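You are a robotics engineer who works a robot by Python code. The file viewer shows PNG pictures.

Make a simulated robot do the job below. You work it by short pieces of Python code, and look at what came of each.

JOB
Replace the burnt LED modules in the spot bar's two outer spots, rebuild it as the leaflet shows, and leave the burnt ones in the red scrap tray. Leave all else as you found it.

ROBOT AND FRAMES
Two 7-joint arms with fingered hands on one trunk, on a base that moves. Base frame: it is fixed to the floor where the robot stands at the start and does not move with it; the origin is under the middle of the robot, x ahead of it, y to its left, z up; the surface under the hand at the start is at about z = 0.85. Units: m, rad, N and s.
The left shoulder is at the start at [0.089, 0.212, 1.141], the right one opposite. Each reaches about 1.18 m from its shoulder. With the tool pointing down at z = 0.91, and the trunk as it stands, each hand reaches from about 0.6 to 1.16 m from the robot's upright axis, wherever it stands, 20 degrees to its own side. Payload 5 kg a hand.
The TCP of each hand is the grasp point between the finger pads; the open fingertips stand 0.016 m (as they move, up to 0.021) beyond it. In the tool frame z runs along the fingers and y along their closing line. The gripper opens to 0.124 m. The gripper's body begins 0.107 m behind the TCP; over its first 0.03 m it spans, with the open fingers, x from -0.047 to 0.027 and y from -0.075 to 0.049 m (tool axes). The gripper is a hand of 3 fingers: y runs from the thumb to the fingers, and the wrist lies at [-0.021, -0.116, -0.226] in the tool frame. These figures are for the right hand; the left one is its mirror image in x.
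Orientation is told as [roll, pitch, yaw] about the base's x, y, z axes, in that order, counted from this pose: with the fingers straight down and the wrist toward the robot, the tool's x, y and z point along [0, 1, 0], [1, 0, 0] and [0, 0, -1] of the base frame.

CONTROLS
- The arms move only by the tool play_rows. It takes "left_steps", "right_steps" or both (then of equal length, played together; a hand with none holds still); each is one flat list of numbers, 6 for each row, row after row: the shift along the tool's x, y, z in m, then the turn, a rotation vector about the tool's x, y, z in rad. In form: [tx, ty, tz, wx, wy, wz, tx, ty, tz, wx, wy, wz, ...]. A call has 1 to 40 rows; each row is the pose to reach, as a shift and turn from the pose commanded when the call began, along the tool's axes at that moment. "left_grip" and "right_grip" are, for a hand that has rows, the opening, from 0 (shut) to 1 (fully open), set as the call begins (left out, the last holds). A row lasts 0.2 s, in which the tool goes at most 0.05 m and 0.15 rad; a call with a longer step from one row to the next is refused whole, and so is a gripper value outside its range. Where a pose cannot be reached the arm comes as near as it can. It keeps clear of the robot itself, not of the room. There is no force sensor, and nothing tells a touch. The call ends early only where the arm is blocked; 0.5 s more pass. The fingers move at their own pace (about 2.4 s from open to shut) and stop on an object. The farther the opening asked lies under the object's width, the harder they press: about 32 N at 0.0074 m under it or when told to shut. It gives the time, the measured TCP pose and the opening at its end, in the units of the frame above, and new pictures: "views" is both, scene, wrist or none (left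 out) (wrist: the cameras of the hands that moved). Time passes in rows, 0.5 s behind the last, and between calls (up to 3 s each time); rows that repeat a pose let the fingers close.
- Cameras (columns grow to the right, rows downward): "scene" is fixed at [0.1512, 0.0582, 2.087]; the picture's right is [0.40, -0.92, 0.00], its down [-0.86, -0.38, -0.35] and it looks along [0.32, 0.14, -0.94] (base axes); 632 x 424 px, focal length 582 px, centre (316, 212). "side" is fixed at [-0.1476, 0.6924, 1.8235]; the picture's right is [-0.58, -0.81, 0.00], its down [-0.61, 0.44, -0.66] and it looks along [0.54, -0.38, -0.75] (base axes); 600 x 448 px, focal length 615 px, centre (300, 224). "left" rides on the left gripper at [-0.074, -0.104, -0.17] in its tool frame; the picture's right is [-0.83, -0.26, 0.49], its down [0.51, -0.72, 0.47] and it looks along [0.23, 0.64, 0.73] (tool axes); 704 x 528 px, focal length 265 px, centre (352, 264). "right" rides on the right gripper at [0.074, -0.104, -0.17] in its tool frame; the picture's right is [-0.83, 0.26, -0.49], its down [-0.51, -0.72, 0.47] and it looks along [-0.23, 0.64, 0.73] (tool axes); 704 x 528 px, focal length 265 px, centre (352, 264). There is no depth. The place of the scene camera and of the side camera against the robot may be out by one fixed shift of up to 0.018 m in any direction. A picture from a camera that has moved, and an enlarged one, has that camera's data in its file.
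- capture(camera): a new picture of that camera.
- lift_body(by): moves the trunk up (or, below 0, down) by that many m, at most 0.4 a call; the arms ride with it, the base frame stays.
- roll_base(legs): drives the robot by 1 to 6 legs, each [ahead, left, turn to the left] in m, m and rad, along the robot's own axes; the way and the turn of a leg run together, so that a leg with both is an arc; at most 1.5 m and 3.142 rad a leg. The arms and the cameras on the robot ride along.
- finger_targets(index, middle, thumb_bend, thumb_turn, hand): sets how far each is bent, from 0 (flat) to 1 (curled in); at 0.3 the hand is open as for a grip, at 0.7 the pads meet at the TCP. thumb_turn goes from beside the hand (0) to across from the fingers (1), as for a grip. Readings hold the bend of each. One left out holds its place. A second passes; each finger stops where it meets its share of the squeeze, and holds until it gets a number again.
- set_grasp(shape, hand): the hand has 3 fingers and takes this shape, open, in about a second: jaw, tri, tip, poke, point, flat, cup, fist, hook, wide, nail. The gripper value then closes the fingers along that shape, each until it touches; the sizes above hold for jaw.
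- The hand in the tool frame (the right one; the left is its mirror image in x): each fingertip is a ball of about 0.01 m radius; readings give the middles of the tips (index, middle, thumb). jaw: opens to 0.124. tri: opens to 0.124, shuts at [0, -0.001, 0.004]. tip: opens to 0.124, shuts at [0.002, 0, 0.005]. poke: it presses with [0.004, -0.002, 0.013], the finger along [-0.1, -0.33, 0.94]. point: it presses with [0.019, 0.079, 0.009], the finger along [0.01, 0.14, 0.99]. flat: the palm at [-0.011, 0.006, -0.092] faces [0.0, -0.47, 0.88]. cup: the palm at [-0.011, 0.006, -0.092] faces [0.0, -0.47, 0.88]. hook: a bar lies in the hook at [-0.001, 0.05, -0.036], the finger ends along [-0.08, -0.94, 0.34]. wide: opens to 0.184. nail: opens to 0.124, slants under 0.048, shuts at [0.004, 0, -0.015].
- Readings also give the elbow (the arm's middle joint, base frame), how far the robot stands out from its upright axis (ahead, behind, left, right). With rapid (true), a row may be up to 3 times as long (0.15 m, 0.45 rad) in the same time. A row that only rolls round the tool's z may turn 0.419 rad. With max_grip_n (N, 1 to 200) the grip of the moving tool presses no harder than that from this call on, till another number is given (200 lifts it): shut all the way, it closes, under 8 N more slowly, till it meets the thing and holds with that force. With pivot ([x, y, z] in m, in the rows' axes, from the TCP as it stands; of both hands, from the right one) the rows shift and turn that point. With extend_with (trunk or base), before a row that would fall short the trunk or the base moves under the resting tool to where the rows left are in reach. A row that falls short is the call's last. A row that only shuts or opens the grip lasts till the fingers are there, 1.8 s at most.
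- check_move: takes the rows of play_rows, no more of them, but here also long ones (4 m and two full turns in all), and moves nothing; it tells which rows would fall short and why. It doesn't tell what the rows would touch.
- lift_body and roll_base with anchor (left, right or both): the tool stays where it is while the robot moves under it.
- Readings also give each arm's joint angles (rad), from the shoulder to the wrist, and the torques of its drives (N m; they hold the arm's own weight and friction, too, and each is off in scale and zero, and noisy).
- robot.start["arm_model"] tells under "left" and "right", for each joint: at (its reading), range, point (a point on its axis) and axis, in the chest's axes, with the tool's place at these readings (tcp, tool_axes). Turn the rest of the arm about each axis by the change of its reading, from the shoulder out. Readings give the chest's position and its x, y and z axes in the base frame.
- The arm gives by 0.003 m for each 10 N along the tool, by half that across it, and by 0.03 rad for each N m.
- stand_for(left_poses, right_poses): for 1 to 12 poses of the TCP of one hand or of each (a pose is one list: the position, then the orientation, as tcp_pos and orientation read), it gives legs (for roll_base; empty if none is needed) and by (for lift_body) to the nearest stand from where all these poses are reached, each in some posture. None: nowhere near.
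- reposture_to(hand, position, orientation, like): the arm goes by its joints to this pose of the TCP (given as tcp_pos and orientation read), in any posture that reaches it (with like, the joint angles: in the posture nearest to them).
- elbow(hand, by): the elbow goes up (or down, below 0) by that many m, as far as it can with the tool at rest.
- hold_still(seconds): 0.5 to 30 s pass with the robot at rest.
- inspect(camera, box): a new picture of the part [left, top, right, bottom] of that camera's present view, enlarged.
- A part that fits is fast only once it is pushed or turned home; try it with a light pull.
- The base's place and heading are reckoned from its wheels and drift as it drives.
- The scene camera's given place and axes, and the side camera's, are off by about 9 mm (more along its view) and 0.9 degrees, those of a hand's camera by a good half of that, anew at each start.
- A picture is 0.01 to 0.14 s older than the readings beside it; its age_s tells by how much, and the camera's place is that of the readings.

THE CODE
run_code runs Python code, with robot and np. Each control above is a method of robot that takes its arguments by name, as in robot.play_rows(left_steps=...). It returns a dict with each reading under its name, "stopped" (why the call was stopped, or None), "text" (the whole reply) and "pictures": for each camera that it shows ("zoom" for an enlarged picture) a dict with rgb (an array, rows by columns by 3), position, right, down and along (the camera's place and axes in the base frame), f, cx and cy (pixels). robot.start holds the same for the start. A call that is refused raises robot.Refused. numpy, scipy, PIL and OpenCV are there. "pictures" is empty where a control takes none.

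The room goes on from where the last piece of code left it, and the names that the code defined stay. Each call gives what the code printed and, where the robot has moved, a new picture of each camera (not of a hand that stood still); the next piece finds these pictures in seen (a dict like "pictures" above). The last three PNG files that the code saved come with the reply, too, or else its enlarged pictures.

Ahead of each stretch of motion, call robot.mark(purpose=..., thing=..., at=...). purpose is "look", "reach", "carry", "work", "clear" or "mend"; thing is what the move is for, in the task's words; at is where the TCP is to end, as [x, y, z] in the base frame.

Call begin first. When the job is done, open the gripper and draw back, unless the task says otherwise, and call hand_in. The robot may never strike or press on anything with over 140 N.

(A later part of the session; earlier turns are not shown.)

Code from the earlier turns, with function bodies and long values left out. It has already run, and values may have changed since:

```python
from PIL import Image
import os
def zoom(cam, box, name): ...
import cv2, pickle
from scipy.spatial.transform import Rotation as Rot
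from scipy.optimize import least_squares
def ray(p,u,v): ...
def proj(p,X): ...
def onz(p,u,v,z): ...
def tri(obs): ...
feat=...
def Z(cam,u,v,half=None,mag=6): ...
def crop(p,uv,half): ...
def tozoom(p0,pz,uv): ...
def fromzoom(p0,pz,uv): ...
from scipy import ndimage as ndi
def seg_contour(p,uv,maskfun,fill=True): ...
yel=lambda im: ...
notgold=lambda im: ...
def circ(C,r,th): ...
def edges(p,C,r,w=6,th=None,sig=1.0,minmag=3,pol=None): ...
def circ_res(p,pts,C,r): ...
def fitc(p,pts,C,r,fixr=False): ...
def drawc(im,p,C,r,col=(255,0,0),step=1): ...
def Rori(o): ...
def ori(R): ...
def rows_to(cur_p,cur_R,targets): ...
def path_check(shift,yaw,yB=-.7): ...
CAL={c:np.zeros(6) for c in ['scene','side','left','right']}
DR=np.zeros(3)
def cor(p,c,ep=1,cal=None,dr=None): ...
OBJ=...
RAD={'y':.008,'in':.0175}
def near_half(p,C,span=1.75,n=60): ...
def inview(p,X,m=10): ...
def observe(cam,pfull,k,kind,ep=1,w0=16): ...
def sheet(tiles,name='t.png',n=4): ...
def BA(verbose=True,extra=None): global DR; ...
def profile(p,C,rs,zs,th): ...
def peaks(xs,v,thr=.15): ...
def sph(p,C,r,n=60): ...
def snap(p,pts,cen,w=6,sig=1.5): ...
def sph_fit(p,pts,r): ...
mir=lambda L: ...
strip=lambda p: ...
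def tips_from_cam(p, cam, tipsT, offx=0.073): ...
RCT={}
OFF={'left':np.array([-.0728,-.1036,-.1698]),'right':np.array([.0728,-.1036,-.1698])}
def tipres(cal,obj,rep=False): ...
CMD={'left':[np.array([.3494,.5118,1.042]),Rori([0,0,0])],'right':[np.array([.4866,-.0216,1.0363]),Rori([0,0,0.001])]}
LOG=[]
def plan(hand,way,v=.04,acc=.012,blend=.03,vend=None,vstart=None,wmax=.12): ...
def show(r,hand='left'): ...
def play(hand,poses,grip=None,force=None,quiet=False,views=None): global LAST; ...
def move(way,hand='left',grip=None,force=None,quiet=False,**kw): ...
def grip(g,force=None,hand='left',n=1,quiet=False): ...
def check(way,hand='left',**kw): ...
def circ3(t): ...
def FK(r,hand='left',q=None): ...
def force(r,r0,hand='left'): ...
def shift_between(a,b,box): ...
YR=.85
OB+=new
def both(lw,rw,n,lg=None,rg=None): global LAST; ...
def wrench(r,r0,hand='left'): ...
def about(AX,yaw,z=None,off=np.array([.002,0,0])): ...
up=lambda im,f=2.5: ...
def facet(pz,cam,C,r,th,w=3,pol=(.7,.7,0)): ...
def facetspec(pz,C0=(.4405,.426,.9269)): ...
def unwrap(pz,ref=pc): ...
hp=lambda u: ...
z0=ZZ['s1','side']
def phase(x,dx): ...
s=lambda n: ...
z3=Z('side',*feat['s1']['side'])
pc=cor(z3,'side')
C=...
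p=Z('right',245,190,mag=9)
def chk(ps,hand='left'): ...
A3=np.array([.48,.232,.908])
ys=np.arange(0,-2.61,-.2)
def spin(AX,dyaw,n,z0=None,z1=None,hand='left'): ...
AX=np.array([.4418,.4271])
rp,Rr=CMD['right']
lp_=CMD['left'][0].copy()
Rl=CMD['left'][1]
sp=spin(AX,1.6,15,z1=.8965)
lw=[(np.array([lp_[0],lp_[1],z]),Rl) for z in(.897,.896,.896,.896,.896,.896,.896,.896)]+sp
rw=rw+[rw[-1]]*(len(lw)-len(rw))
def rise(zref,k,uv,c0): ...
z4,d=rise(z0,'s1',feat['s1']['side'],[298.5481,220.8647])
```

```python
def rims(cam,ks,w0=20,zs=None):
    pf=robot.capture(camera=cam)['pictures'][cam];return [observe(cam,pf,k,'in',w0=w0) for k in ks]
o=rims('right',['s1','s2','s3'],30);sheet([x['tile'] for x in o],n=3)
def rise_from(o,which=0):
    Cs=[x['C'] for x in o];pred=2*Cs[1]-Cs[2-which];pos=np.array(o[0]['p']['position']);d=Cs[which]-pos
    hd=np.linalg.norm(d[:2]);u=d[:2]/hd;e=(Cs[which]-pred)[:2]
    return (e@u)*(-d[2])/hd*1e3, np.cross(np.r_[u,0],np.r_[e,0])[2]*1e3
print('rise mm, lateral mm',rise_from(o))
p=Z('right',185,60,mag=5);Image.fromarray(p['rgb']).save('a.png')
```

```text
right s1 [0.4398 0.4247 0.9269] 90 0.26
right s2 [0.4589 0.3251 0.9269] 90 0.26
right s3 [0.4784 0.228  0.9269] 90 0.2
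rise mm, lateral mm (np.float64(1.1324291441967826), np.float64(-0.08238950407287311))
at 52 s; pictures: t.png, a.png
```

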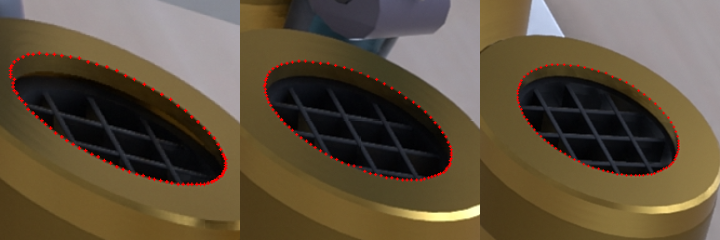

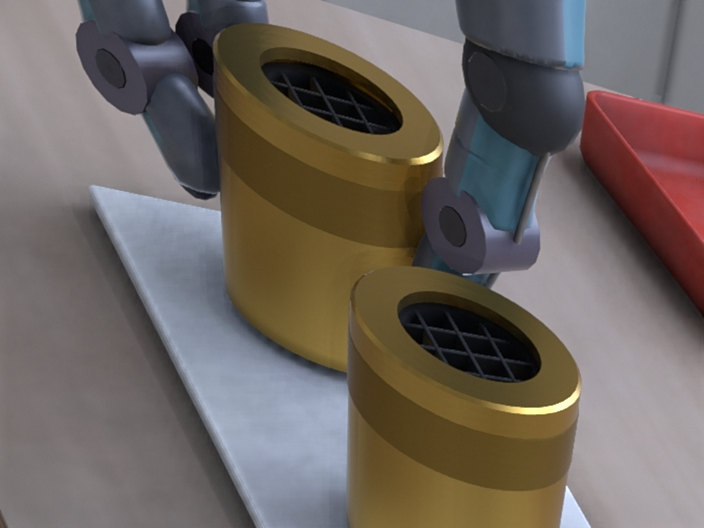

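```python
def ease(n,k=3):
    w=np.minimum(1,np.minimum(np.arange(1,n+1),np.arange(n,0,-1))/(k+.0));return np.cumsum(w)/w.sum()
s=ease
def nrows(d,step=.145,k=3): return int(np.ceil(abs(d)/step+k-1))
def yaw_of(R): return float(ori(R)[2])
def windback(AX,y1,z1,g=.54,y0=None):
    y0=yaw_of(CMD['left'][1]) if y0 is None else y0;p0=CMD['left'][0].copy();A=np.r_[AX[:2],0]
    d0=p0-about(A,y0,p0[2])[0]
    ps=[(p0.copy(),CMD['left'][1])]*2
    n=nrows(y1-y0)
    for i,t in enumerate(ease(n)):
        u=min(1,(i+1)/4);p,R=about(A,y0+(y1-y0)*t,p0[2]+(z1-p0[2])*u);ps.append((p+d0*(1-u),R))
    return ps
def play_long(ps,grip_=None,force=None):
    # rotation vectors must stay under half a turn within one call
    i=0
    while i<len(ps):
        j=i
        while j<len(ps) and j-i<40: j+=1
        r=play_rv(ps[i:j],grip_ if i==0 else None,force if i==0 else None);i=j
    return r
def rows_unwrapped(cur,ps):
    out=[];prev=np.zeros(3)
    for p,R in ps:
        w=Rot.from_matrix(cur[1].T@R).as_rotvec();a=np.linalg.norm(w)
        if a>1e-6:
            alt=w/a*(a-2*np.pi)
            if np.linalg.norm(alt-prev)<np.linalg.norm(w-prev): w=alt
        prev=w;out+=list(cur[1].T@(p-cur[0]))+list(w)
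    return [float(x) for x in out]
def rows_to(cur_p,cur_R,targets): return rows_unwrapped((cur_p,cur_R),targets)
ps=windback(AX,-1.7,.914)
print(len(ps),chk(ps))
robot.mark(purpose='work',thing='sleeve of the left outer spot (regrip to unscrew)',at=[float(AX[0]),float(AX[1]),.914])
r=play('left',ps,grip=.54)
o=rims('right',['s1','s2','s3'],30);print('rise mm, lateral mm',rise_from(o))
pf=robot.capture(camera='scene')['pictures']['scene']
for k in('s2','s3'): x=observe('scene',pf,k,'in',w0=10);print((x['C']-OBJ[k])*1e3)
p=Z('right',185,60,mag=4);Image.fromarray(p['rgb']).save('a.png')
```

```text
33 every row is in reach
left fingertips at the last pose, as now bent (base frame): [[0.426, 0.397, 0.909], [0.45, 0.393, 0.909], [0.443, 0.46, 0.911]]
t 61.1 stopped None tcp [0.4388 0.4261 0.9125] err mm [-1.  -1.3 -1.5] ori [0.002, 0.001, -1.703] w 0.0672
  tips [[-0.008, 0.0424, 0.0055], [0.016, 0.043, 0.0052], [0.0, -0.0446, 0.0037]] bend [0.48, 0.49, 0.48, 1.0]
  q [1.218, 1.497, -0.585, 1.723, 2.162, -1.58, -1.487] elbow [0.0335, 0.589, 1.1138] tau [17.07, 30.12, 16.52, 1.86, 1.32, 0.05, -0.01]
right s1 [0.4488 0.4208 0.9269] 21 0.75
right s2 [0.4594 0.325  0.9269] 90 0.26
right s3 [0.4786 0.2276 0.9269] 90 0.22
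rise mm, lateral mm (np.float64(-0.14859905772989226), np.float64(-8.828745814578879))
scene s2 [0.4602 0.33   0.9269] 90 0.02
[-1.2019  0.2321  0.    ]
scene s3 [0.4795 0.2325 0.9269] 90 0.02
[-0.7511  0.2824  0.    ]
at 61 s; pictures: scene, left, side, a.png
```

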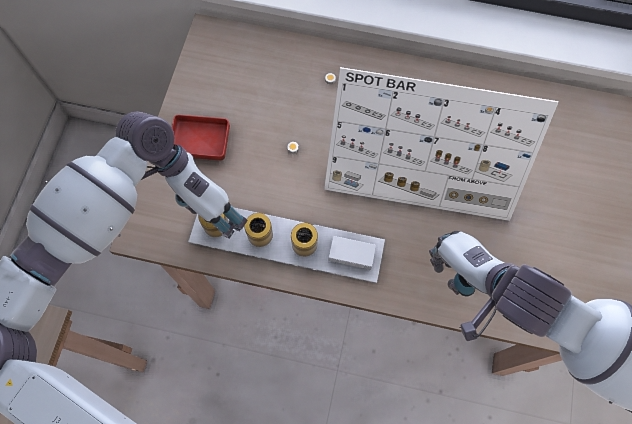

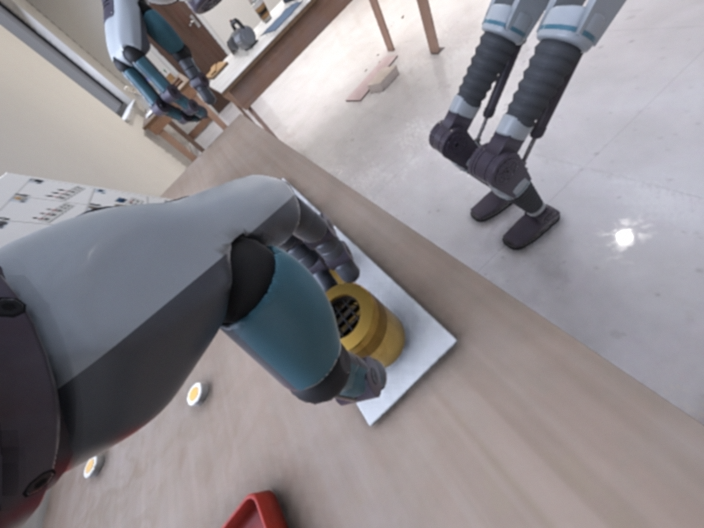

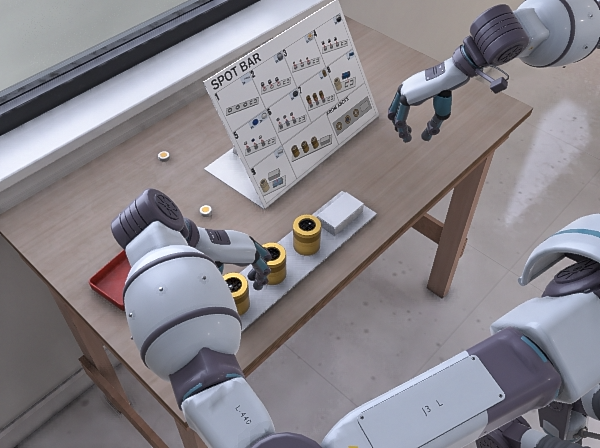

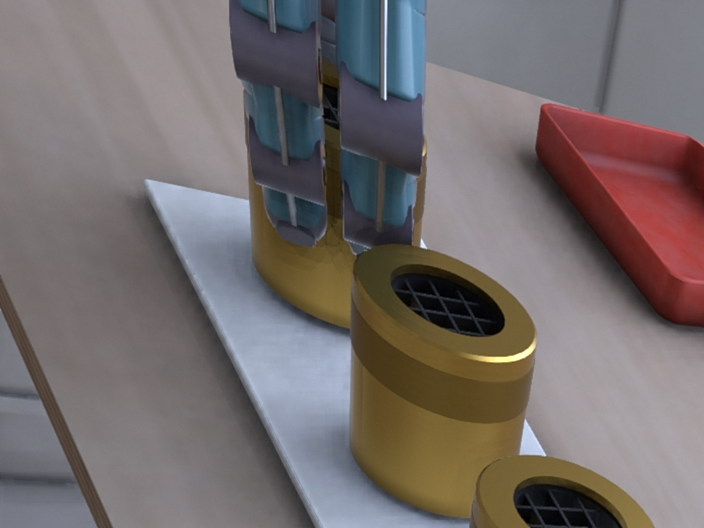

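```python
AX=np.array([.4413,.4273])
r=grip(0,force=25);print(circ3(r['left_fingertips']));zg=r['left_tcp_pos'][2]
robot.mark(purpose='work',thing='sleeve of the left outer spot (unscrew)',at=[float(AX[0]),float(AX[1]),.919])
z0c=CMD['left'][0][2]
ps=spin(AX,3.5,nrows(3.5))
ps=[(np.r_[p[:2],z0c+.0035*min(1,(i+1)/4)+.0012*(i+1)/len(ps)],R) for i,(p,R) in enumerate(ps)]
r=play('left',ps);print('rose',r['left_tcp_pos'][2]-zg)
o=rims('right',['s1','s2','s3'],30);print('rise mm, lateral mm',rise_from(o));sheet([x['tile'] for x in o],n=3)
p=Z('right',185,60,mag=4);Image.fromarray(p['rgb']).save('a.png')
```

```text
t 62.8 stopped None tcp [0.4388 0.4264 0.912 ] err mm [-1. -1. -2.] ori [0.002, 0.001, -1.703] w 0.0455
  tips [[-0.0096, 0.03, 0.0046], [0.0161, 0.0321, 0.0051], [0.0002, -0.0345, 0.0038]] bend [0.57, 0.56, 0.56, 1.0]
  q [1.218, 1.497, -0.585, 1.723, 2.162, -1.578, -1.489] elbow [0.0335, 0.589, 1.1138] tau [17.83, 29.84, 16.98, 2.18, 1.3, 0.25, 0.08]
(array([ 0.0058, -0.0006]), np.float64(0.03431809997315023))
t 68.6 stopped None tcp [0.4439 0.4285 0.9159] err mm [ 1.2  0.7 -2.8] ori [-0.004, 0.003, 1.803] w 0.0426
  tips [[-0.0096, 0.0307, 0.0046], [0.015, 0.0323, 0.0047], [-0.0005, -0.0338, 0.0038]] bend [0.56, 0.55, 0.57, 1.0]
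  q [0.138, 2.101, 0.178, 2.131, 1.452, -1.588, 2.56] elbow [0.1177, 0.5211, 1.3472] tau [22.22, 26.4, 14.3, -1.83, 0.26, -1.35, -0.22]
rose 0.0039000000000000146
right s1 [0.4407 0.4219 0.9269] 46 1.48
right s2 [0.4539 0.3239 0.9269] 90 0.34
right s3 [0.4746 0.2274 0.9269] 90 0.35
rise mm, lateral mm (np.float64(1.131090008712456), np.float64(-7.1932971946714055))
at 69 s; pictures: scene, left, side, t.png, a.png
```

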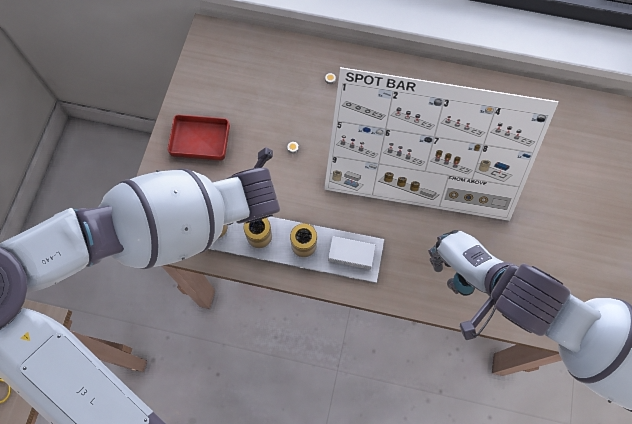

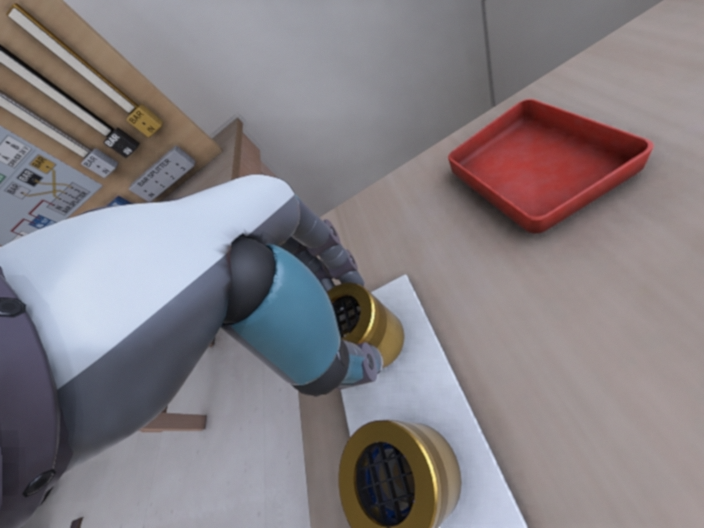

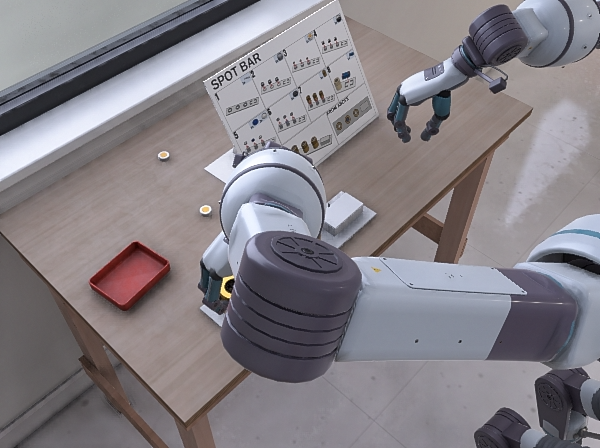

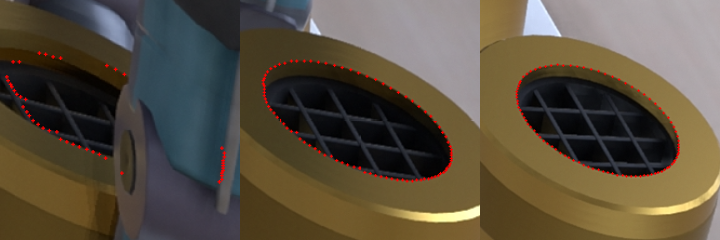

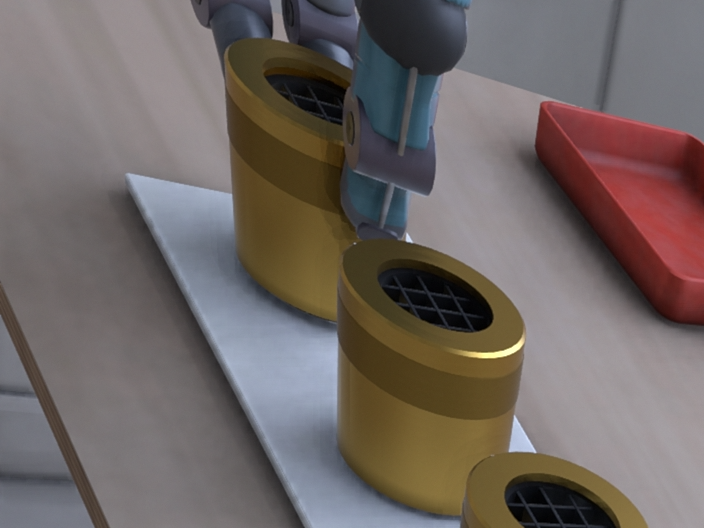

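```python
def bar_scene(update=True):
    pf=robot.capture(camera='scene')['pictures']['scene'];return pf
OBJ0={k:v.copy() for k,v in OBJ.items()}
pf=robot.capture(camera='scene')['pictures']['scene']
OBJ['s2']=OBJ['s2']+[-.006,0,0];OBJ['s3']=OBJ['s3']+[-.004,0,0]
x=[observe('scene',pf,k,'in',w0=10) for k in('s2','s3')]
OBJ['s2'],OBJ['s3']=x[0]['C'],x[1]['C'];OBJ['s1']=2*OBJ['s2']-OBJ['s3'];print(OBJ)
def tool_of(p,cam='left'):
    Rc=Rot.from_matrix(np.stack([p['right'],p['down'],p['along']],1)).as_matrix();R=Rc@RCT[cam].T
    return np.array(p['position'])-R@OFF[cam],R
pl=robot.capture(camera='left')['pictures']['left'];print('tool from cam',tool_of(pl)[0],ori(tool_of(pl)[1]),'FK',FK(LAST)[0])
y=observe('left',pl,'s2','in',w0=20)
pz=Z('left',365,325,mag=5);pc=cor(pz,'left');im=pz['rgb'].copy()
for z,rr in((.9269+.002,.01725),(.9269+.002,.0269),(.861+.002,.028)): drawc(im,pc,[*OBJ['s1'][:2],z],rr)
Image.fromarray(im).save('a.png')
pz=Z('right',172,68,mag=8);Image.fromarray(pz['rgb']).save('b.png')
sheet([x[0]['tile'],x[1]['tile'],y['tile']],n=3)
```

```text
scene s2 [0.4569 0.3304 0.9269] 86 0.03
scene s3 [0.4775 0.2331 0.9269] 90 0.03
{'ledA': array([0.6829, 0.3531, 0.8655]), 'ledB': array([0.8888, 0.347 , 0.8655]), 's1': array([0.4363, 0.4276, 0.9269]), 's2': array([0.4569, 0.3304, 0.9269]), 's3': array([0.4775, 0.2331, 0.9269])}
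tool from cam [0.4448 0.4305 0.9173] [-0.0017  0.0019  1.8012] FK [0.4421 0.4289 0.9168]
left s2 [0.4565 0.3303 0.9269] 14 1.65
at 69 s; pictures: a.png, b.png, t.png
```

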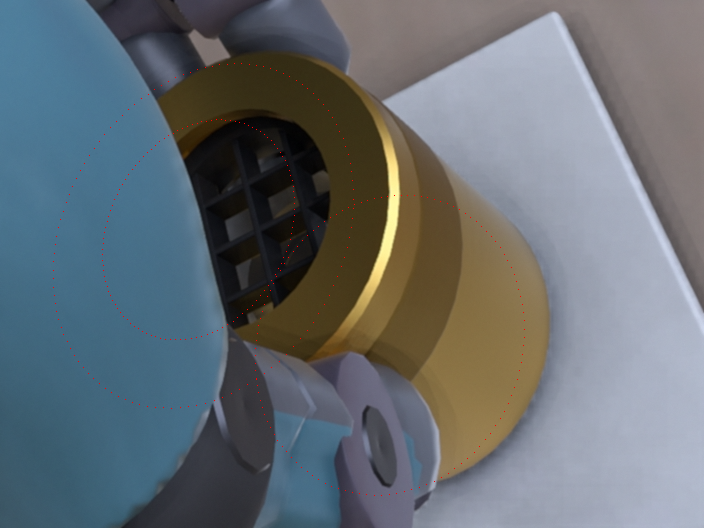

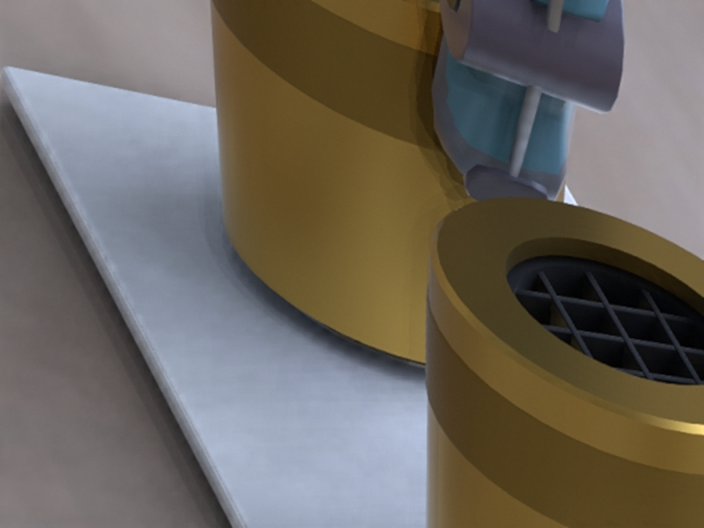

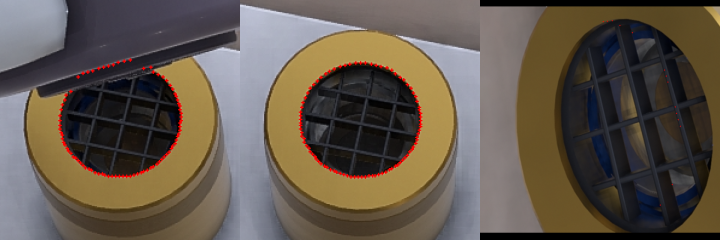

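```python
import glob
fs=sorted(glob.glob('*'));print(len(fs),[f for f in fs if 'zoom' not in f][:200])
f=[f for f in fs if 'left' in f][-1];im=Image.open(f);print(f,im.info)
print([ (r['time_s'],h) for h,_,_,r in LOG])
```

```text
10 ['a.png', 'b.png', 'c.png', 'now.json', 'pics', 'printed.txt', 't.png', 'z1.png', 'z2.png', 'z3.png']
Traceback (most recent call last):
  File "code54", line 4, in <module>
    f=[f for f in fs if 'left' in f][-1];im=Image.open(f);print(f,im.info)
      ~~~~~~~~~~~~~~~~~~~~~~~~~~~~~~^^^^
IndexError: list index out of range
at 69 s; pictures: none, as the robot has not moved
```

```python
fs=sorted(glob.glob('pics/*'));print(len(fs),[os.path.basename(f) for f in fs if 'zoom' not in f][:300])
f=[f for f in fs if 'left' in f][-1];im=Image.open(f);print(f,im.info)
print([ (r['time_s'],h) for h,_,_,r in LOG])
```

```text
532 ['000_left.json', '000_left.png', '000_right.json', '000_right.png', '000_scene.json', '000_scene.png', '000_side.json', '000_side.png', '001_left.json', '001_left.png', '001_right.json', '001_right.png', '001_scene.json', '001_scene.png', '001_side.json', '001_side.png', '049_left.json', '049_left.png', '049_right.json', '049_right.png', '049_scene.json', '049_scene.png', '049_side.json', '049_side.png', '070_left.json', '070_left.png', '070_right.json', '070_right.png', '070_scene.json', '070_scene.png', '070_side.json', '070_side.png', '072_scene.json', '072_scene.png', '073_left.json', '073_left.png', '073_right.json', '073_right.png', '073_scene.json', '073_scene.png', '073_side.json', '073_side.png', '103_left.json', '103_left.png', '103_right.json', '103_right.png', '103_scene.json', '103_scene.png', '103_side.json', '103_side.png', '111_left.json', '111_left.png', '111_right.json', '111_right.png', '111_scene.json',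 '111_scene.png', '111_side.json', '111_side.png', '117_left.json', '117_left.png', '122_left.json', '122_left.png', '122_right.json', '122_right.png', '122_scene.json', '122_scene.png', '122_side.json', '122_side.png', '129_left.json', '129_left.png', '129_right.json', '129_right.png', '129_scene.json', '129_scene.png', '129_side.json', '129_side.png', '135_left.json', '135_left.png', '135_right.json', '135_right.png', '135_scene.json', '135_scene.png', '135_side.json', '135_side.png', '139_left.json', '139_left.png', '139_right.json', '139_right.png', '139_scene.json', '139_scene.png', '139_side.json', '139_side.png', '140_right.json', '140_right.png', '145_left.json', '145_left.png', '145_right.json', '145_right.png', '145_scene.json', '145_scene.png', '145_side.json', '145_side.png', '150_left.json', '150_left.png', '150_right.json', '150_right.png', '150_scene.json', '150_scene.png', '150_side.json', '150_side.png', '154_left.json', '154_left.png', '154_right.json', '154_right.png', '154_scene.json', '154_scene.png', '154_side.json', '154_side.png', '158_left.json', '158_left.png', '158_right.json', '158_right.png', '158_scene.json', '158_scene.png', '158_side.json', '158_side.png', '160_scene.json', '160_scene.png', '162_left.json', '162_left.png', '166_left.json', '166_left.png', '166_right.json', '166_right.png', '166_scene.json', '166_scene.png', '166_side.json', '166_side.png', '170_left.json', '170_left.png', '170_right.json', '170_right.png', '170_scene.json', '170_scene.png', '170_side.json', '170_side.png', '175_left.json', '175_left.png', '175_right.json', '175_right.png', '175_scene.json', '175_scene.png', '175_side.json', '175_side.png', '181_left.json', '181_left.png', '181_right.json', '181_right.png', '181_scene.json', '181_scene.png', '181_side.json',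 '181_side.png', '187_left.json', '187_left.png', '187_right.json', '187_right.png', '187_scene.json', '187_scene.png', '187_side.json', '187_side.png', '192_left.json', '192_left.png', '192_right.json', '192_right.png', '192_scene.json', '192_scene.png', '192_side.json', '192_side.png', '197_left.json', '197_left.png', '197_right.json', '197_right.png', '197_scene.json', '197_scene.png', '197_side.json', '197_side.png', '204_left.json', '204_left.png', '204_right.json', '204_right.png', '204_scene.json', '204_scene.png', '204_side.json', '204_side.png', '210_left.json', '210_left.png', '210_right.json', '210_right.png', '210_scene.json', '210_scene.png', '210_side.json', '210_side.png', '214_left.json', '214_left.png', '214_right.json', '214_right.png', '214_scene.json', '214_scene.png', '214_side.json', '214_side.png', '215_right.json', '215_right.png', '222_right.json', '222_right.png', '226_scene.json', '226_scene.png', '230_left.json', '230_left.png', '230_right.json', '230_right.png', '230_scene.json', '230_scene.png', '230_side.json', '230_side.png', '233_right.json', '233_right.png', '238_left.json', '238_left.png', '238_right.json', '238_right.png', '238_scene.json', '238_scene.png', '238_side.json', '238_side.png', '239_scene.json', '239_scene.png', '242_left.json', '242_left.png']
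pics/242_left.png {}
[(4.2, 'left'), (5.3, 'left'), (8.0, 'left'), (9.0, 'left'), (9.9, 'left'), (11.0, 'left'), (14.4, 'right'), (19.3, 'right'), (20.6, 'right'), (22.3, 'left'), (22.3, 'right'), (24.9, 'left'), (24.9, 'right'), (25.9, 'left'), (28.2, 'left'), (30.8, 'left'), (32.1, 'left'), (32.9, 'left'), (34.1, 'left'), (35.8, 'left'), (37.1, 'left'), (37.8, 'left'), (38.9, 'left'), (42.0, 'left'), (43.9, 'left'), (47.2, 'left'), (52.2, 'left'), (52.2, 'right'), (61.1, 'left'), (62.8, 'left'), (68.6, 'left')]
at 69 s; pictures: none, as the robot has not moved
```

```python
import json
def loadpic(f):
    d=json.load(open(f[:-4]+'.json'));return d
print(loadpic('pics/242_left.png'))
```

```text
{'position': [0.539, 0.3465, 1.0874], 'right': [0.8699, -0.0643, -0.4891], 'down': [-0.3257, -0.8195, -0.4715], 'along': [-0.3705, 0.5695, -0.7337], 'f': 265.2, 'cx': 352.0, 'cy': 264.0, 'age_s': 0.028}
at 69 s; pictures: none, as the robot has not moved
```

```python
def loadpic(f):
    d=json.load(open(f[:-4]+'.json'));d={k:(np.array(v) if isinstance(v,list) else v) for k,v in d.items()};d['rgb']=np.array(Image.open(f).convert('RGB'));return d
def led_centroid(p,uv,h=14):
    u,v=int(uv[0]),int(uv[1]);H,W=p['rgb'].shape[:2]
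    if not(h<u<W-h and h<v<H-h): return None
    im=p['rgb'][v-h:v+h,u-h:u+h].astype(float);y=im[...,0]-im[...,2]
    if y.max()<75: return None
    m=ndi.binary_dilation(y>max(60,y.max()*.6),iterations=1);w=np.clip(y-15,0,None)*m;w=np.minimum(w,np.percentile(w[w>0],75))
    c=np.array(ndi.center_of_mass(w))[::-1]+[u-h+.5,v-h+.5];return c
PT=[];seenpos=[]
for f in sorted(glob.glob('pics/*_left.png'))+sorted(glob.glob('pics/*_right.png')):
    n=int(os.path.basename(f)[:3]);cam='left' if 'left' in f else 'right'
    if n<103: continue
    p=loadpic(f);pc=cor(p,cam);key=(cam,)+tuple(np.round(p['position'],4))
    if key in seenpos: continue
    seenpos.append(key);row=[]
    for k in('ledA','ledB'):
        if not inview(pc,OBJ[k],15): continue
        uv=proj(pc,OBJ[k]);c=led_centroid(p,uv)
        if c is not None:
            PT.append((n,cam,strip(p),k,c));row.append((k,np.round(c-uv,1),np.round((onz(pc,*c,OBJ[k][2])-OBJ[k])[:2]*1e3,1)))
    t,R=tool_of(p,cam);print(n,cam,t,round(yaw_of(R),2),*row)
```

```text
103 left [0.442  0.4261 0.9623] -0.0 ('ledA', array([0., 0.]), array([-0.1, -0. ])) ('ledB', array([-0.1, -0.3]), array([ 1.1, -0.2]))
111 left [0.4417 0.4244 0.9148] -0.0 ('ledA', array([ 1.4, -0.6]), array([-0.8, -2.1]))
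117 left [0.4422 0.426  0.9167] -0.0 ('ledA', array([ 0.2, -0.3]), array([ 0.5, -0.4]))
129 left [0.4427 0.4249 0.9199] -0.0 ('ledA', array([ 0.9, -0.4]), array([-0.6, -1.4]))
135 left [0.4418 0.4252 0.9146] -0.0 ('ledA', array([ 1.5, -0.1]), array([-1.9, -1.8]))
139 left [0.4415 0.4251 0.9145] -0.0 ('ledA', array([ 1.4, -0.2]), array([-1.6, -1.8]))
145 left [0.4417 0.4249 0.914 ] -0.01 ('ledA', array([ 1.5, -0.2]), array([-1.8, -1.9]))
150 left [0.4419 0.4261 0.9146] -0.0 ('ledA', array([ 0.2, -0.2]), array([ 0.2, -0.3]))
154 left [0.4404 0.4264 0.9169] -0.0 ('ledA', array([0., 0.]), array([-0.1, -0. ]))
158 left [0.4409 0.4231 0.9403] -0.0 ('ledA', array([ 0.7, -0.6]), array([ 0.2, -1.4]))
162 left [0.4398 0.4253 0.9481] 0.0 ('ledA', array([ 0.2, -0.9]), array([ 1.5, -0.9]))
170 left [0.4423 0.426  0.8916] -0.0 ('ledA', array([ 1. , -0.2]), array([-1.3, -1.3]))
175 left [0.442  0.4257 0.8976] -0.0 ('ledA', array([ 1.1, -0.6]), array([-0.4, -1.7]))
181 left [0.4413 0.4251 0.8964] 0.19 ('ledA', array([1.5, 0.5]), array([-2.6, -1.6])) ('ledB', array([1. , 0.5]), array([-4.1, -1.3]))
187 left [0.4434 0.4268 0.8964] 0.6 ('ledA', array([ 2.6, -0.6]), array([-0.3, -2.5])) ('ledB', array([ 1.8, -0.2]), array([-1.5, -2.2]))
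192 left [0.443  0.4262 0.9019] 0.8 ('ledA', array([3.7, 0.2]), array([-0.9, -3.1]))
197 left [0.4428 0.4258 0.9014] 0.8 ('ledA', array([3.6, 0.3]), array([-1. , -3.1]))
204 left [0.4451 0.4252 0.8951] 0.8 ('ledA', array([ 3.5, -1.6]), array([ 1.5, -2.5]))
214 left [0.4467 0.4316 0.8952] 2.4
230 left [0.4381 0.4278 0.9148] -1.7 ('ledA', array([-0.7,  2.5]), array([1.2, 2.5])) ('ledB', array([-1.5,  2.3]), array([2.6, 1.7]))
238 left [0.4448 0.4305 0.9173] 1.8
103 right [ 0.4863 -0.0227  1.0365] 0.0 ('ledA', array([-0.3,  0. ]), array([-0.4,  0.1]))
111 right [ 0.4864 -0.0227  1.0365] 0.0 ('ledA', array([-0.2,  0. ]), array([-0.2,  0. ]))
122 right [ 0.4863 -0.0208  1.0356] 0.0 ('ledA', array([-2.3, -0.2]), array([-1.8,  1.6]))
129 right [ 0.4863 -0.021   1.0354] 0.0 ('ledA', array([-2.4, -0.2]), array([-2. ,  1.6]))
135 right [ 0.4859 -0.0215  1.0364] 0.0 ('ledA', array([-1.5,  0.5]), array([-2.2,  0.2]))
139 right [0.4741 0.232  0.9524] 0.85
140 right [0.4741 0.232  0.9525] 0.85
145 right [0.4742 0.232  0.9525] 0.85
150 right [0.4742 0.233  0.938 ] 0.85
154 right [0.4762 0.2329 0.9381] 0.85
158 right [0.4732 0.2314 0.9386] 0.85
166 right [0.4725 0.2323 0.9372] 0.85
170 right [0.4726 0.232  0.9369] 0.85
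175 right [0.4727 0.2336 0.9378] 0.85
181 right [0.4722 0.2324 0.9376] 0.85
187 right [0.4731 0.2339 0.9381] 0.85
192 right [0.4739 0.2341 0.9378] 0.85
197 right [0.4725 0.2336 0.9379] 0.85
204 right [0.4747 0.233  0.9386] 0.85
214 right [ 0.4993 -0.0611  0.9994] 0.85 ('ledA', array([-0.1,  2.1]), array([-2.9, -6.8]))
222 right [ 0.4981 -0.0622  1.0002] 0.85 ('ledA', array([0.1, 2.4]), array([-2.5, -7.6]))
233 right [ 0.4981 -0.0602  0.999 ] 0.85 ('ledA', array([-1.1,  2.5]), array([-5.9, -8.7]))
at 69 s; pictures: none, as the robot has not moved
```

```python
OBJN={k:v.copy() for k,v in OBJ.items()}
OBJ.update({k:v.copy() for k,v in OBJ0.items()})
USE={(103,'left'),(111,'left'),(158,'left'),(162,'left'),(170,'left'),(181,'left'),(187,'left'),(192,'left'),(204,'left'),(230,'left'),(214,'right'),(233,'right'),(222,'right'),(122,'right')}
PTS=[x for x in PT if (x[0],x[1]) in USE]
# the held sleeve as the left camera sees it against the circle through the fingertips
HELD=[]
for n,tip_c in((111,(0.0027,0.0013)),(170,(0.0029,0.0010))):
    p=loadpic('pics/%03d_left.png'%n);pc=cor(p,'left');t,R=tool_of(p);C=np.r_[(t+R@[tip_c[0],tip_c[1],0])[:2],.9269]
    im=cv2.resize(p['rgb'],None,fx=4,fy=4,interpolation=cv2.INTER_CUBIC);q=dict(p,rgb=im,f=p['f']*4,cx=p['cx']*4,cy=p['cy']*4);qc=cor(q,'left')
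    th=np.linspace(-2.6,.2,40)
    for w in(14,6,4):
        pts=edges(qc,C,.01725,w,pol=(.7,.7,0),th=th,sig=2,minmag=1);C,_,e=fitc(qc,pts,C,.01725,True)
    print(n,'camera',R.T@(C-t),'tips',tip_c,e,len(pts))
    HELD.append((strip(q),pts,t+R@[tip_c[0],tip_c[1],0]))
def BA2(verbose=True):
    global DR
    cams=list(CAL);keys=list(OBJ);views=sorted({str(o['view']) for o in OB if o['cam'] in('left','right')}|{'p%d%s'%(x[0],x[1]) for x in PTS})
    def unpack(x):
        cal={c:x[6*i:6*i+6] for i,c in enumerate(cams)};j=24
        dr=x[j:j+3];j+=3
        obj={k:x[j+3*i:j+3*i+3] for i,k in enumerate(keys)};j+=3*len(keys)
        rad={'y':x[j],'in':x[j+1]};j+=2
        vw={v:x[j+6*i:j+6*i+6] for i,v in enumerate(views)};j+=6*len(views)
        return cal,dr,obj,rad,vw,x[j:].reshape(-1,3)
    x0=np.concatenate([CAL[c] for c in cams]+[DR]+[OBJ[k] for k in keys]+[[RAD['y'],RAD['in']]]+[np.zeros(6)]*len(views)+[np.zeros(3)]*len(HELD))
    def f(x):
        cal,dr,obj,rad,vw,hd=unpack(x);res=[]
        for o in OB:
            c=o['cam'];p=cor(o['p'],c,o['ep'],{c:cal[c]+vw.get(str(o['view']),0)},dr);e=circ_res(p,o['pts'],obj[o['k']],rad[o['kind']])
            e=np.sign(e)*np.sqrt(2*(np.sqrt(1+e**2)-1));res.append(e/.4/np.sqrt(len(e)/4))
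        for n,c,p,k,uv in PTS:
            res.append((proj(cor(p,c,1,{c:cal[c]+vw['p%d%s'%(n,c)]}),obj[k])-uv)/.25)
        for (q,pts,c0),d in zip(HELD,hd):
            e=circ_res(cor(q,'left',1,cal),pts,np.r_[c0[:2],obj['s1'][2]]+d,rad['in']);res.append(np.clip(e,-3,3)/1./np.sqrt(len(e)/4));res.append(d/[.0008,.0015,.0008])
        for c in cams: res.append(cal[c]/(([.012]*3+[.011]*3) if c in('scene','side') else ([.0035]*3+[.006]*3)))
        res.append(dr/[.004,.004,.004])
        for v in views: res.append(vw[v]/([.0008]*3+[.001]*3))
        res.append(np.array([obj['ledA'][2]-obj['ledB'][2],obj['s1'][2]-obj['s2'][2],obj['s3'][2]-obj['s2'][2]])/1e-4)
        res.append((obj['s1']+obj['s3']-2*obj['s2'])/1e-3)
        res.append([(obj['s3'][2]-.9256)/.0012,(np.linalg.norm(obj['s1']-obj['s3'])-.2)/.001])
        res.append(tipres(cal,obj))
        return np.concatenate(res)
    so=least_squares(f,x0,x_scale=1e-3,max_nfev=15)
    cal,dr,obj,rad,vw,hd=unpack(so.x);CAL.update(cal);DR=dr;OBJ.update(obj);RAD.update(rad)
    sd=unpack(np.sqrt(np.diag(np.linalg.inv(so.jac.T@so.jac))))
    print('cost',so.cost,len(so.fun))
    for c in cams: print(c,cal[c],sd[0][c])
    print('drift',dr,rad,hd)
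    for k in keys: print(k,obj[k],sd[2][k])
    print({v:np.round(x[:3]*1e3,1).tolist() for v,x in vw.items()})
BA2()
```

```text
111 camera [ 0.0019 -0.0004 -0.0121] tips (0.0027, 0.0013) 1.4715120078835633 40
170 camera [ 0.0008 -0.002  -0.0353] tips (0.0029, 0.001) 0.6922391783477165 32
cost 87.07034714577264 2926
scene [-0.0118  0.0077  0.0094 -0.0013  0.0087 -0.0007] [0.0025 0.0023 0.002  0.0018 0.002  0.0014]
side [-0.0065 -0.0034 -0.0261 -0.0046  0.0018 -0.0006] [0.002  0.0013 0.0019 0.0011 0.0016 0.0012]
left [-0.003  -0.0005  0.0016 -0.008  -0.0015 -0.0069] [0.0004 0.0004 0.0006 0.001  0.0012 0.0011]
right [-0.0058 -0.0032  0.0039 -0.0099 -0.0019  0.0074] [0.0005 0.0005 0.0007 0.0013 0.0016 0.0013]
drift [0.0004 0.0004 0.0016] {'y': np.float64(0.008029605916211248), 'in': np.float64(0.017330777929079024)} [[ 0.0003  0.0001  0.0001]
 [-0.0003 -0.0007 -0.0006]]
ledA [0.6864 0.3525 0.862 ] [0.0007 0.0005 0.0007]
ledB [0.8937 0.3464 0.862 ] [0.001  0.0007 0.0007]
s1 [0.4445 0.4274 0.9238] [0.0004 0.0004 0.0006]
s2 [0.4635 0.3294 0.9238] [0.0004 0.0003 0.0006]
s3 [0.4824 0.2313 0.9237] [0.0005 0.0004 0.0006]
{'139692058966464': [0.8, -0.5, -0.0], '139692061782592': [0.7, 0.4, -0.3], '139692061906368': [0.2, -0.4, 0.9], '139692062188800': [0.2, 0.3, -0.4], 'left0': [0.2, 0.1, 0.4], 'p103left': [0.7, -0.2, 0.1], 'p111left': [-0.6, 0.4, 0.2], 'p122right': [0.9, 0.1, 0.9], 'p158left': [0.0, 0.4, 0.1], 'p162left': [0.5, 0.7, 0.2], 'p170left': [-0.1, 0.1, 0.0], 'p181left': [-0.3, -0.5, -0.2], 'p187left': [-0.2, 0.0, -0.1], 'p192left': [-0.4, -0.7, -0.1], 'p204left': [0.0, 0.5, 0.2], 'p214right': [-0.1, -0.3, -0.2], 'p222right': [-0.4, -0.6, -0.3], 'p230left': [0.0, 0.0, 0.1], 'p233right': [0.9, -0.7, -0.2], 'right0': [0.2, -0.3, -0.5]}
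at 69 s; pictures: none, as the robot has not moved
```

```python
OBJ0={k:v.copy() for k,v in OBJ.items()};ZT=.9238
def locate_bar(ks=('s2','s3'),cam='scene'):
    pf=robot.capture(camera=cam)['pictures'][cam]
    x=[observe(cam,pf,k,'in',w0=12) for k in ks]
    for k,o in zip(ks,x): OBJ[k]=o['C']
    if 's1' not in ks: OBJ['s1']=2*OBJ['s2']-OBJ['s3']
    if 's3' not in ks: OBJ['s3']=2*OBJ['s2']-OBJ['s1']
    if 's2' not in ks: OBJ['s2']=(OBJ['s3']+OBJ['s1'])/2
    print('bar',OBJ['s1'],OBJ['s3'],'moved mm',(OBJ['s1']-OBJ0['s1'])*1e3,(OBJ['s3']-OBJ0['s3'])*1e3);return x
OBJ['s2']=OBJ['s2']+[-.0045,0,0];OBJ['s3']=OBJ['s3']+[-.003,0,0]
x=locate_bar()
def band_rise(which='s1',da=-.6):
    others=['s2','s3'] if which=='s1' else ['s2','s1']
    o=rims('right',others,30);Cw=2*o[0]['C']-o[1]['C'];out=[]
    for C in(Cw,o[0]['C']):
        pf=robot.capture(camera='right')['pictures']['right'];pz=cor(Z('right',*proj(cor(pf,'right'),C-[0,0,.025]),mag=6),'right')
        a=np.arctan2(pz['position'][1]-C[1],pz['position'][0]-C[0]);zs=np.arange(.85,.935,.0001)
        out.append(peaks(zs,profile(pz,C,0*zs+.028,zs,a+da+np.linspace(-.15,.15,15)),.2))
    print(which,out[0]);print('s2',out[1])
band_rise()
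```

```text
scene s2 [0.459  0.3299 0.9238] 86 0.02
scene s3 [0.4797 0.2322 0.9237] 90 0.01
bar [0.4384 0.4277 0.9238] [0.4797 0.2322 0.9237] moved mm [-6.1681  0.2472  0.0263] [-2.7676  0.8694  0.    ]
right s2 [0.4573 0.3276 0.9238] 90 0.23
right s3 [0.478  0.2304 0.9237] 90 0.2
s1 [(0.8561, 2.3), (0.8585, 3.4), (0.8623, 5.8), (0.9022, 4.7), (0.9181, 6.5), (0.9251, 1.4), (0.9268, 2.4), (0.9331, 1.9)]
s2 [(0.8579, 3.7), (0.8601, 3.1), (0.8999, 4.5), (0.9158, 6.2), (0.9247, 5.0), (0.9321, 2.1)]
at 69 s; pictures: 251_zoom.png, 253_zoom.png, 255_zoom.png
```

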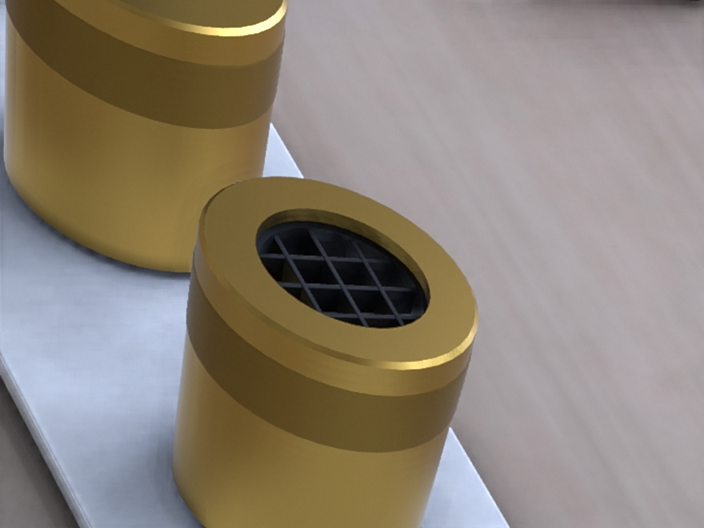

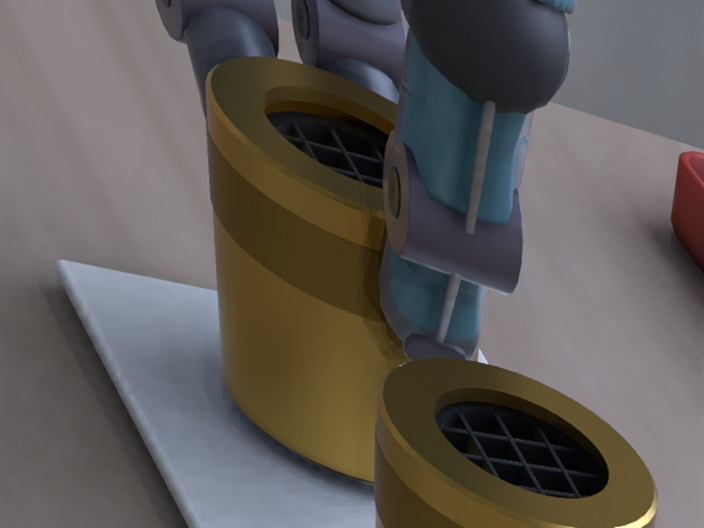

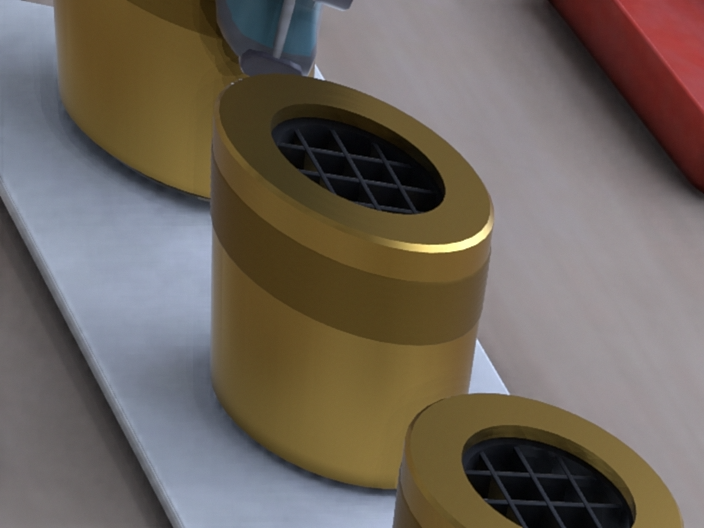

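```python
OFFC=np.array([.0042,.0002,0])
def about(AX,yaw,z=None,off=None):
    R=Rori([0,0,yaw]);p=np.r_[AX[:2],0]-R@(OFFC if off is None else off);p[2]=AX[2] if z is None else z
    return (p,R)
AX=OBJ['s1'][:2].copy()
robot.mark(purpose='work',thing='sleeve of the left outer spot (regrip to unscrew)',at=[float(AX[0]),float(AX[1]),.912])
r=play('left',windback(AX,-1.7,.912),grip=.54)
r=grip(0,force=25);print(circ3(r['left_fingertips']));zg=r['left_tcp_pos'][2]
robot.mark(purpose='work',thing='sleeve of the left outer spot (unscrew)',at=[float(AX[0]),float(AX[1]),.917])
def unscrew(AX,d=3.5,pull=.003):
    z0c=CMD['left'][0][2];ps=spin(AX,d,nrows(d))
    return [(np.r_[p[:2],z0c+pull*min(1,(i+1)/4)+.002*d/(2*np.pi)*(i+1)/len(ps)],R) for i,(p,R) in enumerate(ps)]
r=play('left',unscrew(AX));print('rose',r['left_tcp_pos'][2]-zg)
x=locate_bar();band_rise()
p=Z('right',185,60,mag=4);Image.fromarray(p['rgb']).save('a.png')
```

```text
t 76.1 stopped None tcp [0.4324 0.4279 0.91  ] err mm [-1.8 -0.5 -2. ] ori [0.007, -0.004, -1.698] w 0.0673
  tips [[-0.0091, 0.0426, 0.0053], [0.0157, 0.0427, 0.0044], [0.0001, -0.0427, 0.0042]] bend [0.48, 0.48, 0.48, 1.0]
  q [1.197, 1.52, -0.583, 1.735, 2.182, -1.559, -1.504] elbow [0.0259, 0.5894, 1.1213] tau [17.04, 29.79, 16.85, 1.41, 1.17, -0.09, 0.01]
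t 77.4 stopped None tcp [0.4328 0.4286 0.9116] err mm [-1.4  0.2 -0.4] ori [0.003, -0.003, -1.697] w 0.0491
  tips [[-0.0093, 0.0316, 0.0038], [0.0162, 0.0335, 0.0058], [0.0001, -0.0364, 0.003]] bend [0.56, 0.55, 0.53, 1.0]
  q [1.197, 1.52, -0.585, 1.735, 2.18, -1.559, -1.501] elbow [0.0259, 0.5894, 1.1213] tau [16.86, 30.58, 16.92, 1.4, 1.34, -0.14, 0.02]
(array([ 0.0059, -0.0009]), np.float64(0.03593636931946148))
t 83.3 stopped None tcp [0.4433 0.4293 0.9129] err mm [ 0.8  0.9 -3.2] ori [-0.004, 0.002, 1.802] w 0.0444
  tips [[-0.0101, 0.0312, 0.0058], [0.0157, 0.0336, 0.0048], [0.0002, -0.0342, 0.0035]] bend [0.57, 0.55, 0.57, 1.0]
  q [0.127, 2.098, 0.182, 2.133, 1.443, -1.588, 2.566] elbow [0.1193, 0.5226, 1.3489] tau [22.4, 26.6, 13.52, -3.12, -0.51, -1.81, -0.07]
rose 0.0013000000000000789
scene s2 [0.4584 0.3299 0.9238] 77 0.11
scene s3 [0.4793 0.2322 0.9237] 90 0.01
bar [0.4375 0.4276 0.9238] [0.4793 0.2322 0.9237] moved mm [-7.0692  0.1521  0.0263] [-3.1315  0.9092  0.    ]
right s2 [0.4567 0.3275 0.9238] 90 0.24
right s3 [0.4776 0.2304 0.9237] 90 0.21
s1 [(0.8573, 3.2), (0.8588, 3.2), (0.8635, 8.1), (0.9033, 5.1), (0.9193, 7.2), (0.928, 2.3), (0.9339, 2.3)]
s2 [(0.858, 4.0), (0.8601, 3.3), (0.8613, 1.3), (0.8999, 4.7), (0.9159, 6.7), (0.9248, 5.7), (0.9319, 2.1), (0.9322, 2.0)]
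at 83 s; pictures: scene, side, a.png
```

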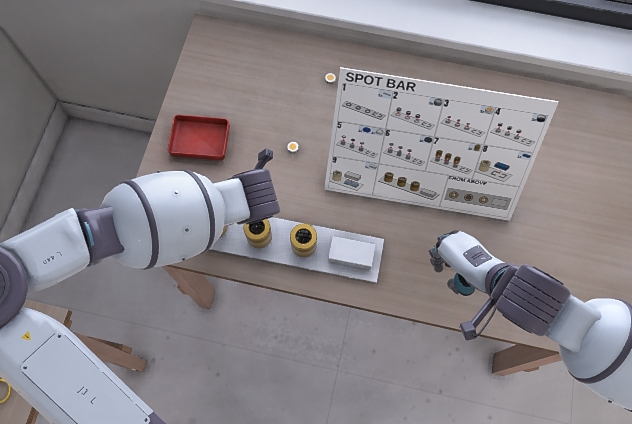

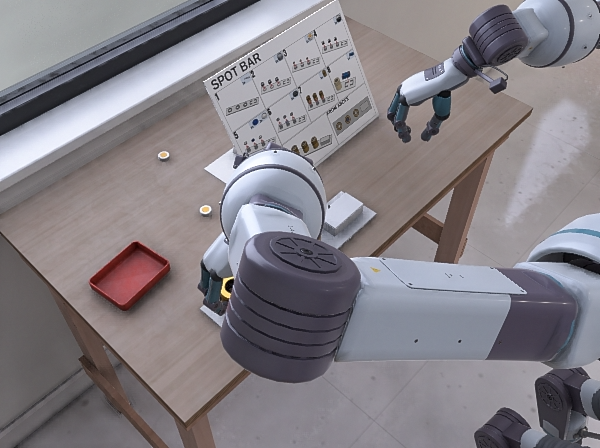

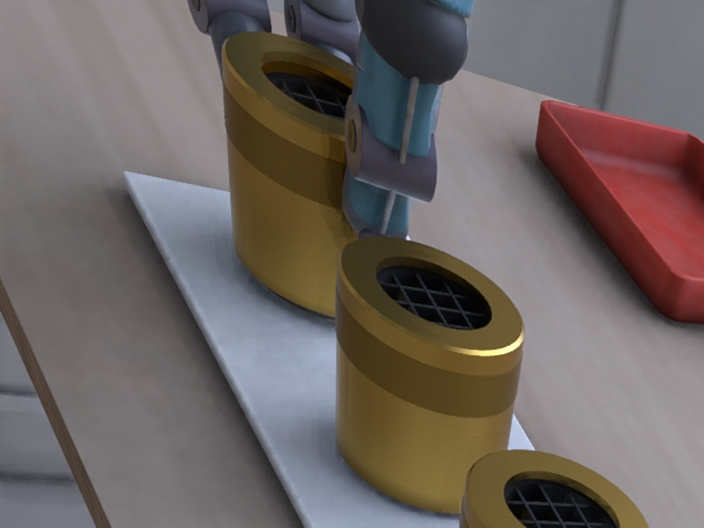

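```python
AX=OBJ['s1'][:2]+[.0007,0]
robot.mark(purpose='work',thing='sleeve of the left outer spot (regrip to unscrew)',at=[float(AX[0]),float(AX[1]),.913])
r=play('left',windback(AX,-1.7,.913),grip=.54,quiet=True)
r=grip(0,force=25);print(circ3(r['left_fingertips']));zg=r['left_tcp_pos'][2]
robot.mark(purpose='work',thing='sleeve of the left outer spot (unscrew)',at=[float(AX[0]),float(AX[1]),.917])
r=play('left',unscrew(AX));print('rose',r['left_tcp_pos'][2]-zg)
x=locate_bar();band_rise()
p=Z('right',185,60,mag=4);Image.fromarray(p['rgb']).save('a.png')
```

```text
t 92.0 stopped None tcp [0.4335 0.4293 0.9128] err mm [-0.5  1.  -0.2] ori [0.005, 0.0, -1.696] w 0.0486
  tips [[-0.0088, 0.0318, 0.0055], [0.0154, 0.0325, 0.0034], [-0.0009, -0.0356, 0.003]] bend [0.56, 0.55, 0.53, 1.0]
  q [1.21, 1.518, -0.595, 1.733, 2.178, -1.56, -1.497] elbow [0.0303, 0.5911, 1.1212] tau [16.9, 30.75, 16.82, 1.54, 1.33, 0.14, -0.04]
(array([ 0.0043, -0.0008]), np.float64(0.03514704725949544))
t 97.9 stopped None tcp [0.4422 0.4298 0.9154] err mm [-0.1  1.5 -1.7] ori [0.0, 0.0, 1.803] w 0.044
  tips [[-0.0094, 0.0307, 0.0046], [0.0158, 0.0324, 0.0044], [-0.0014, -0.0342, 0.0025]] bend [0.56, 0.55, 0.57, 1.0]
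  q [0.127, 2.077, 0.202, 2.131, 1.438, -1.618, 2.557] elbow [0.1148, 0.5281, 1.3395] tau [22.29, 26.66, 13.99, -2.77, -0.17, -1.54, -0.11]
rose 0.0026000000000000467
scene s2 [0.458  0.3298 0.9238] 86 0.04
scene s3 [0.4791 0.2322 0.9237] 90 0.01
bar [0.4369 0.4275 0.9238] [0.4791 0.2322 0.9237] moved mm [-7.6359  0.0432  0.0263] [-3.3417  0.8957  0.    ]
right s2 [0.4564 0.3297 0.9238] 90 0.24
right s3 [0.4775 0.232  0.9237] 90 0.23
s1 [(0.8579, 3.4), (0.8622, 2.7), (0.8641, 7.8), (0.9043, 5.1), (0.9203, 6.8), (0.9274, 1.6), (0.929, 2.4)]
s2 [(0.8577, 4.0), (0.8597, 3.2), (0.8997, 4.5), (0.9157, 6.4), (0.9228, 1.6), (0.9247, 4.8), (0.9318, 1.9), (0.9321, 1.8), (0.9323, 1.7)]
at 98 s; pictures: scene, side, a.png
```

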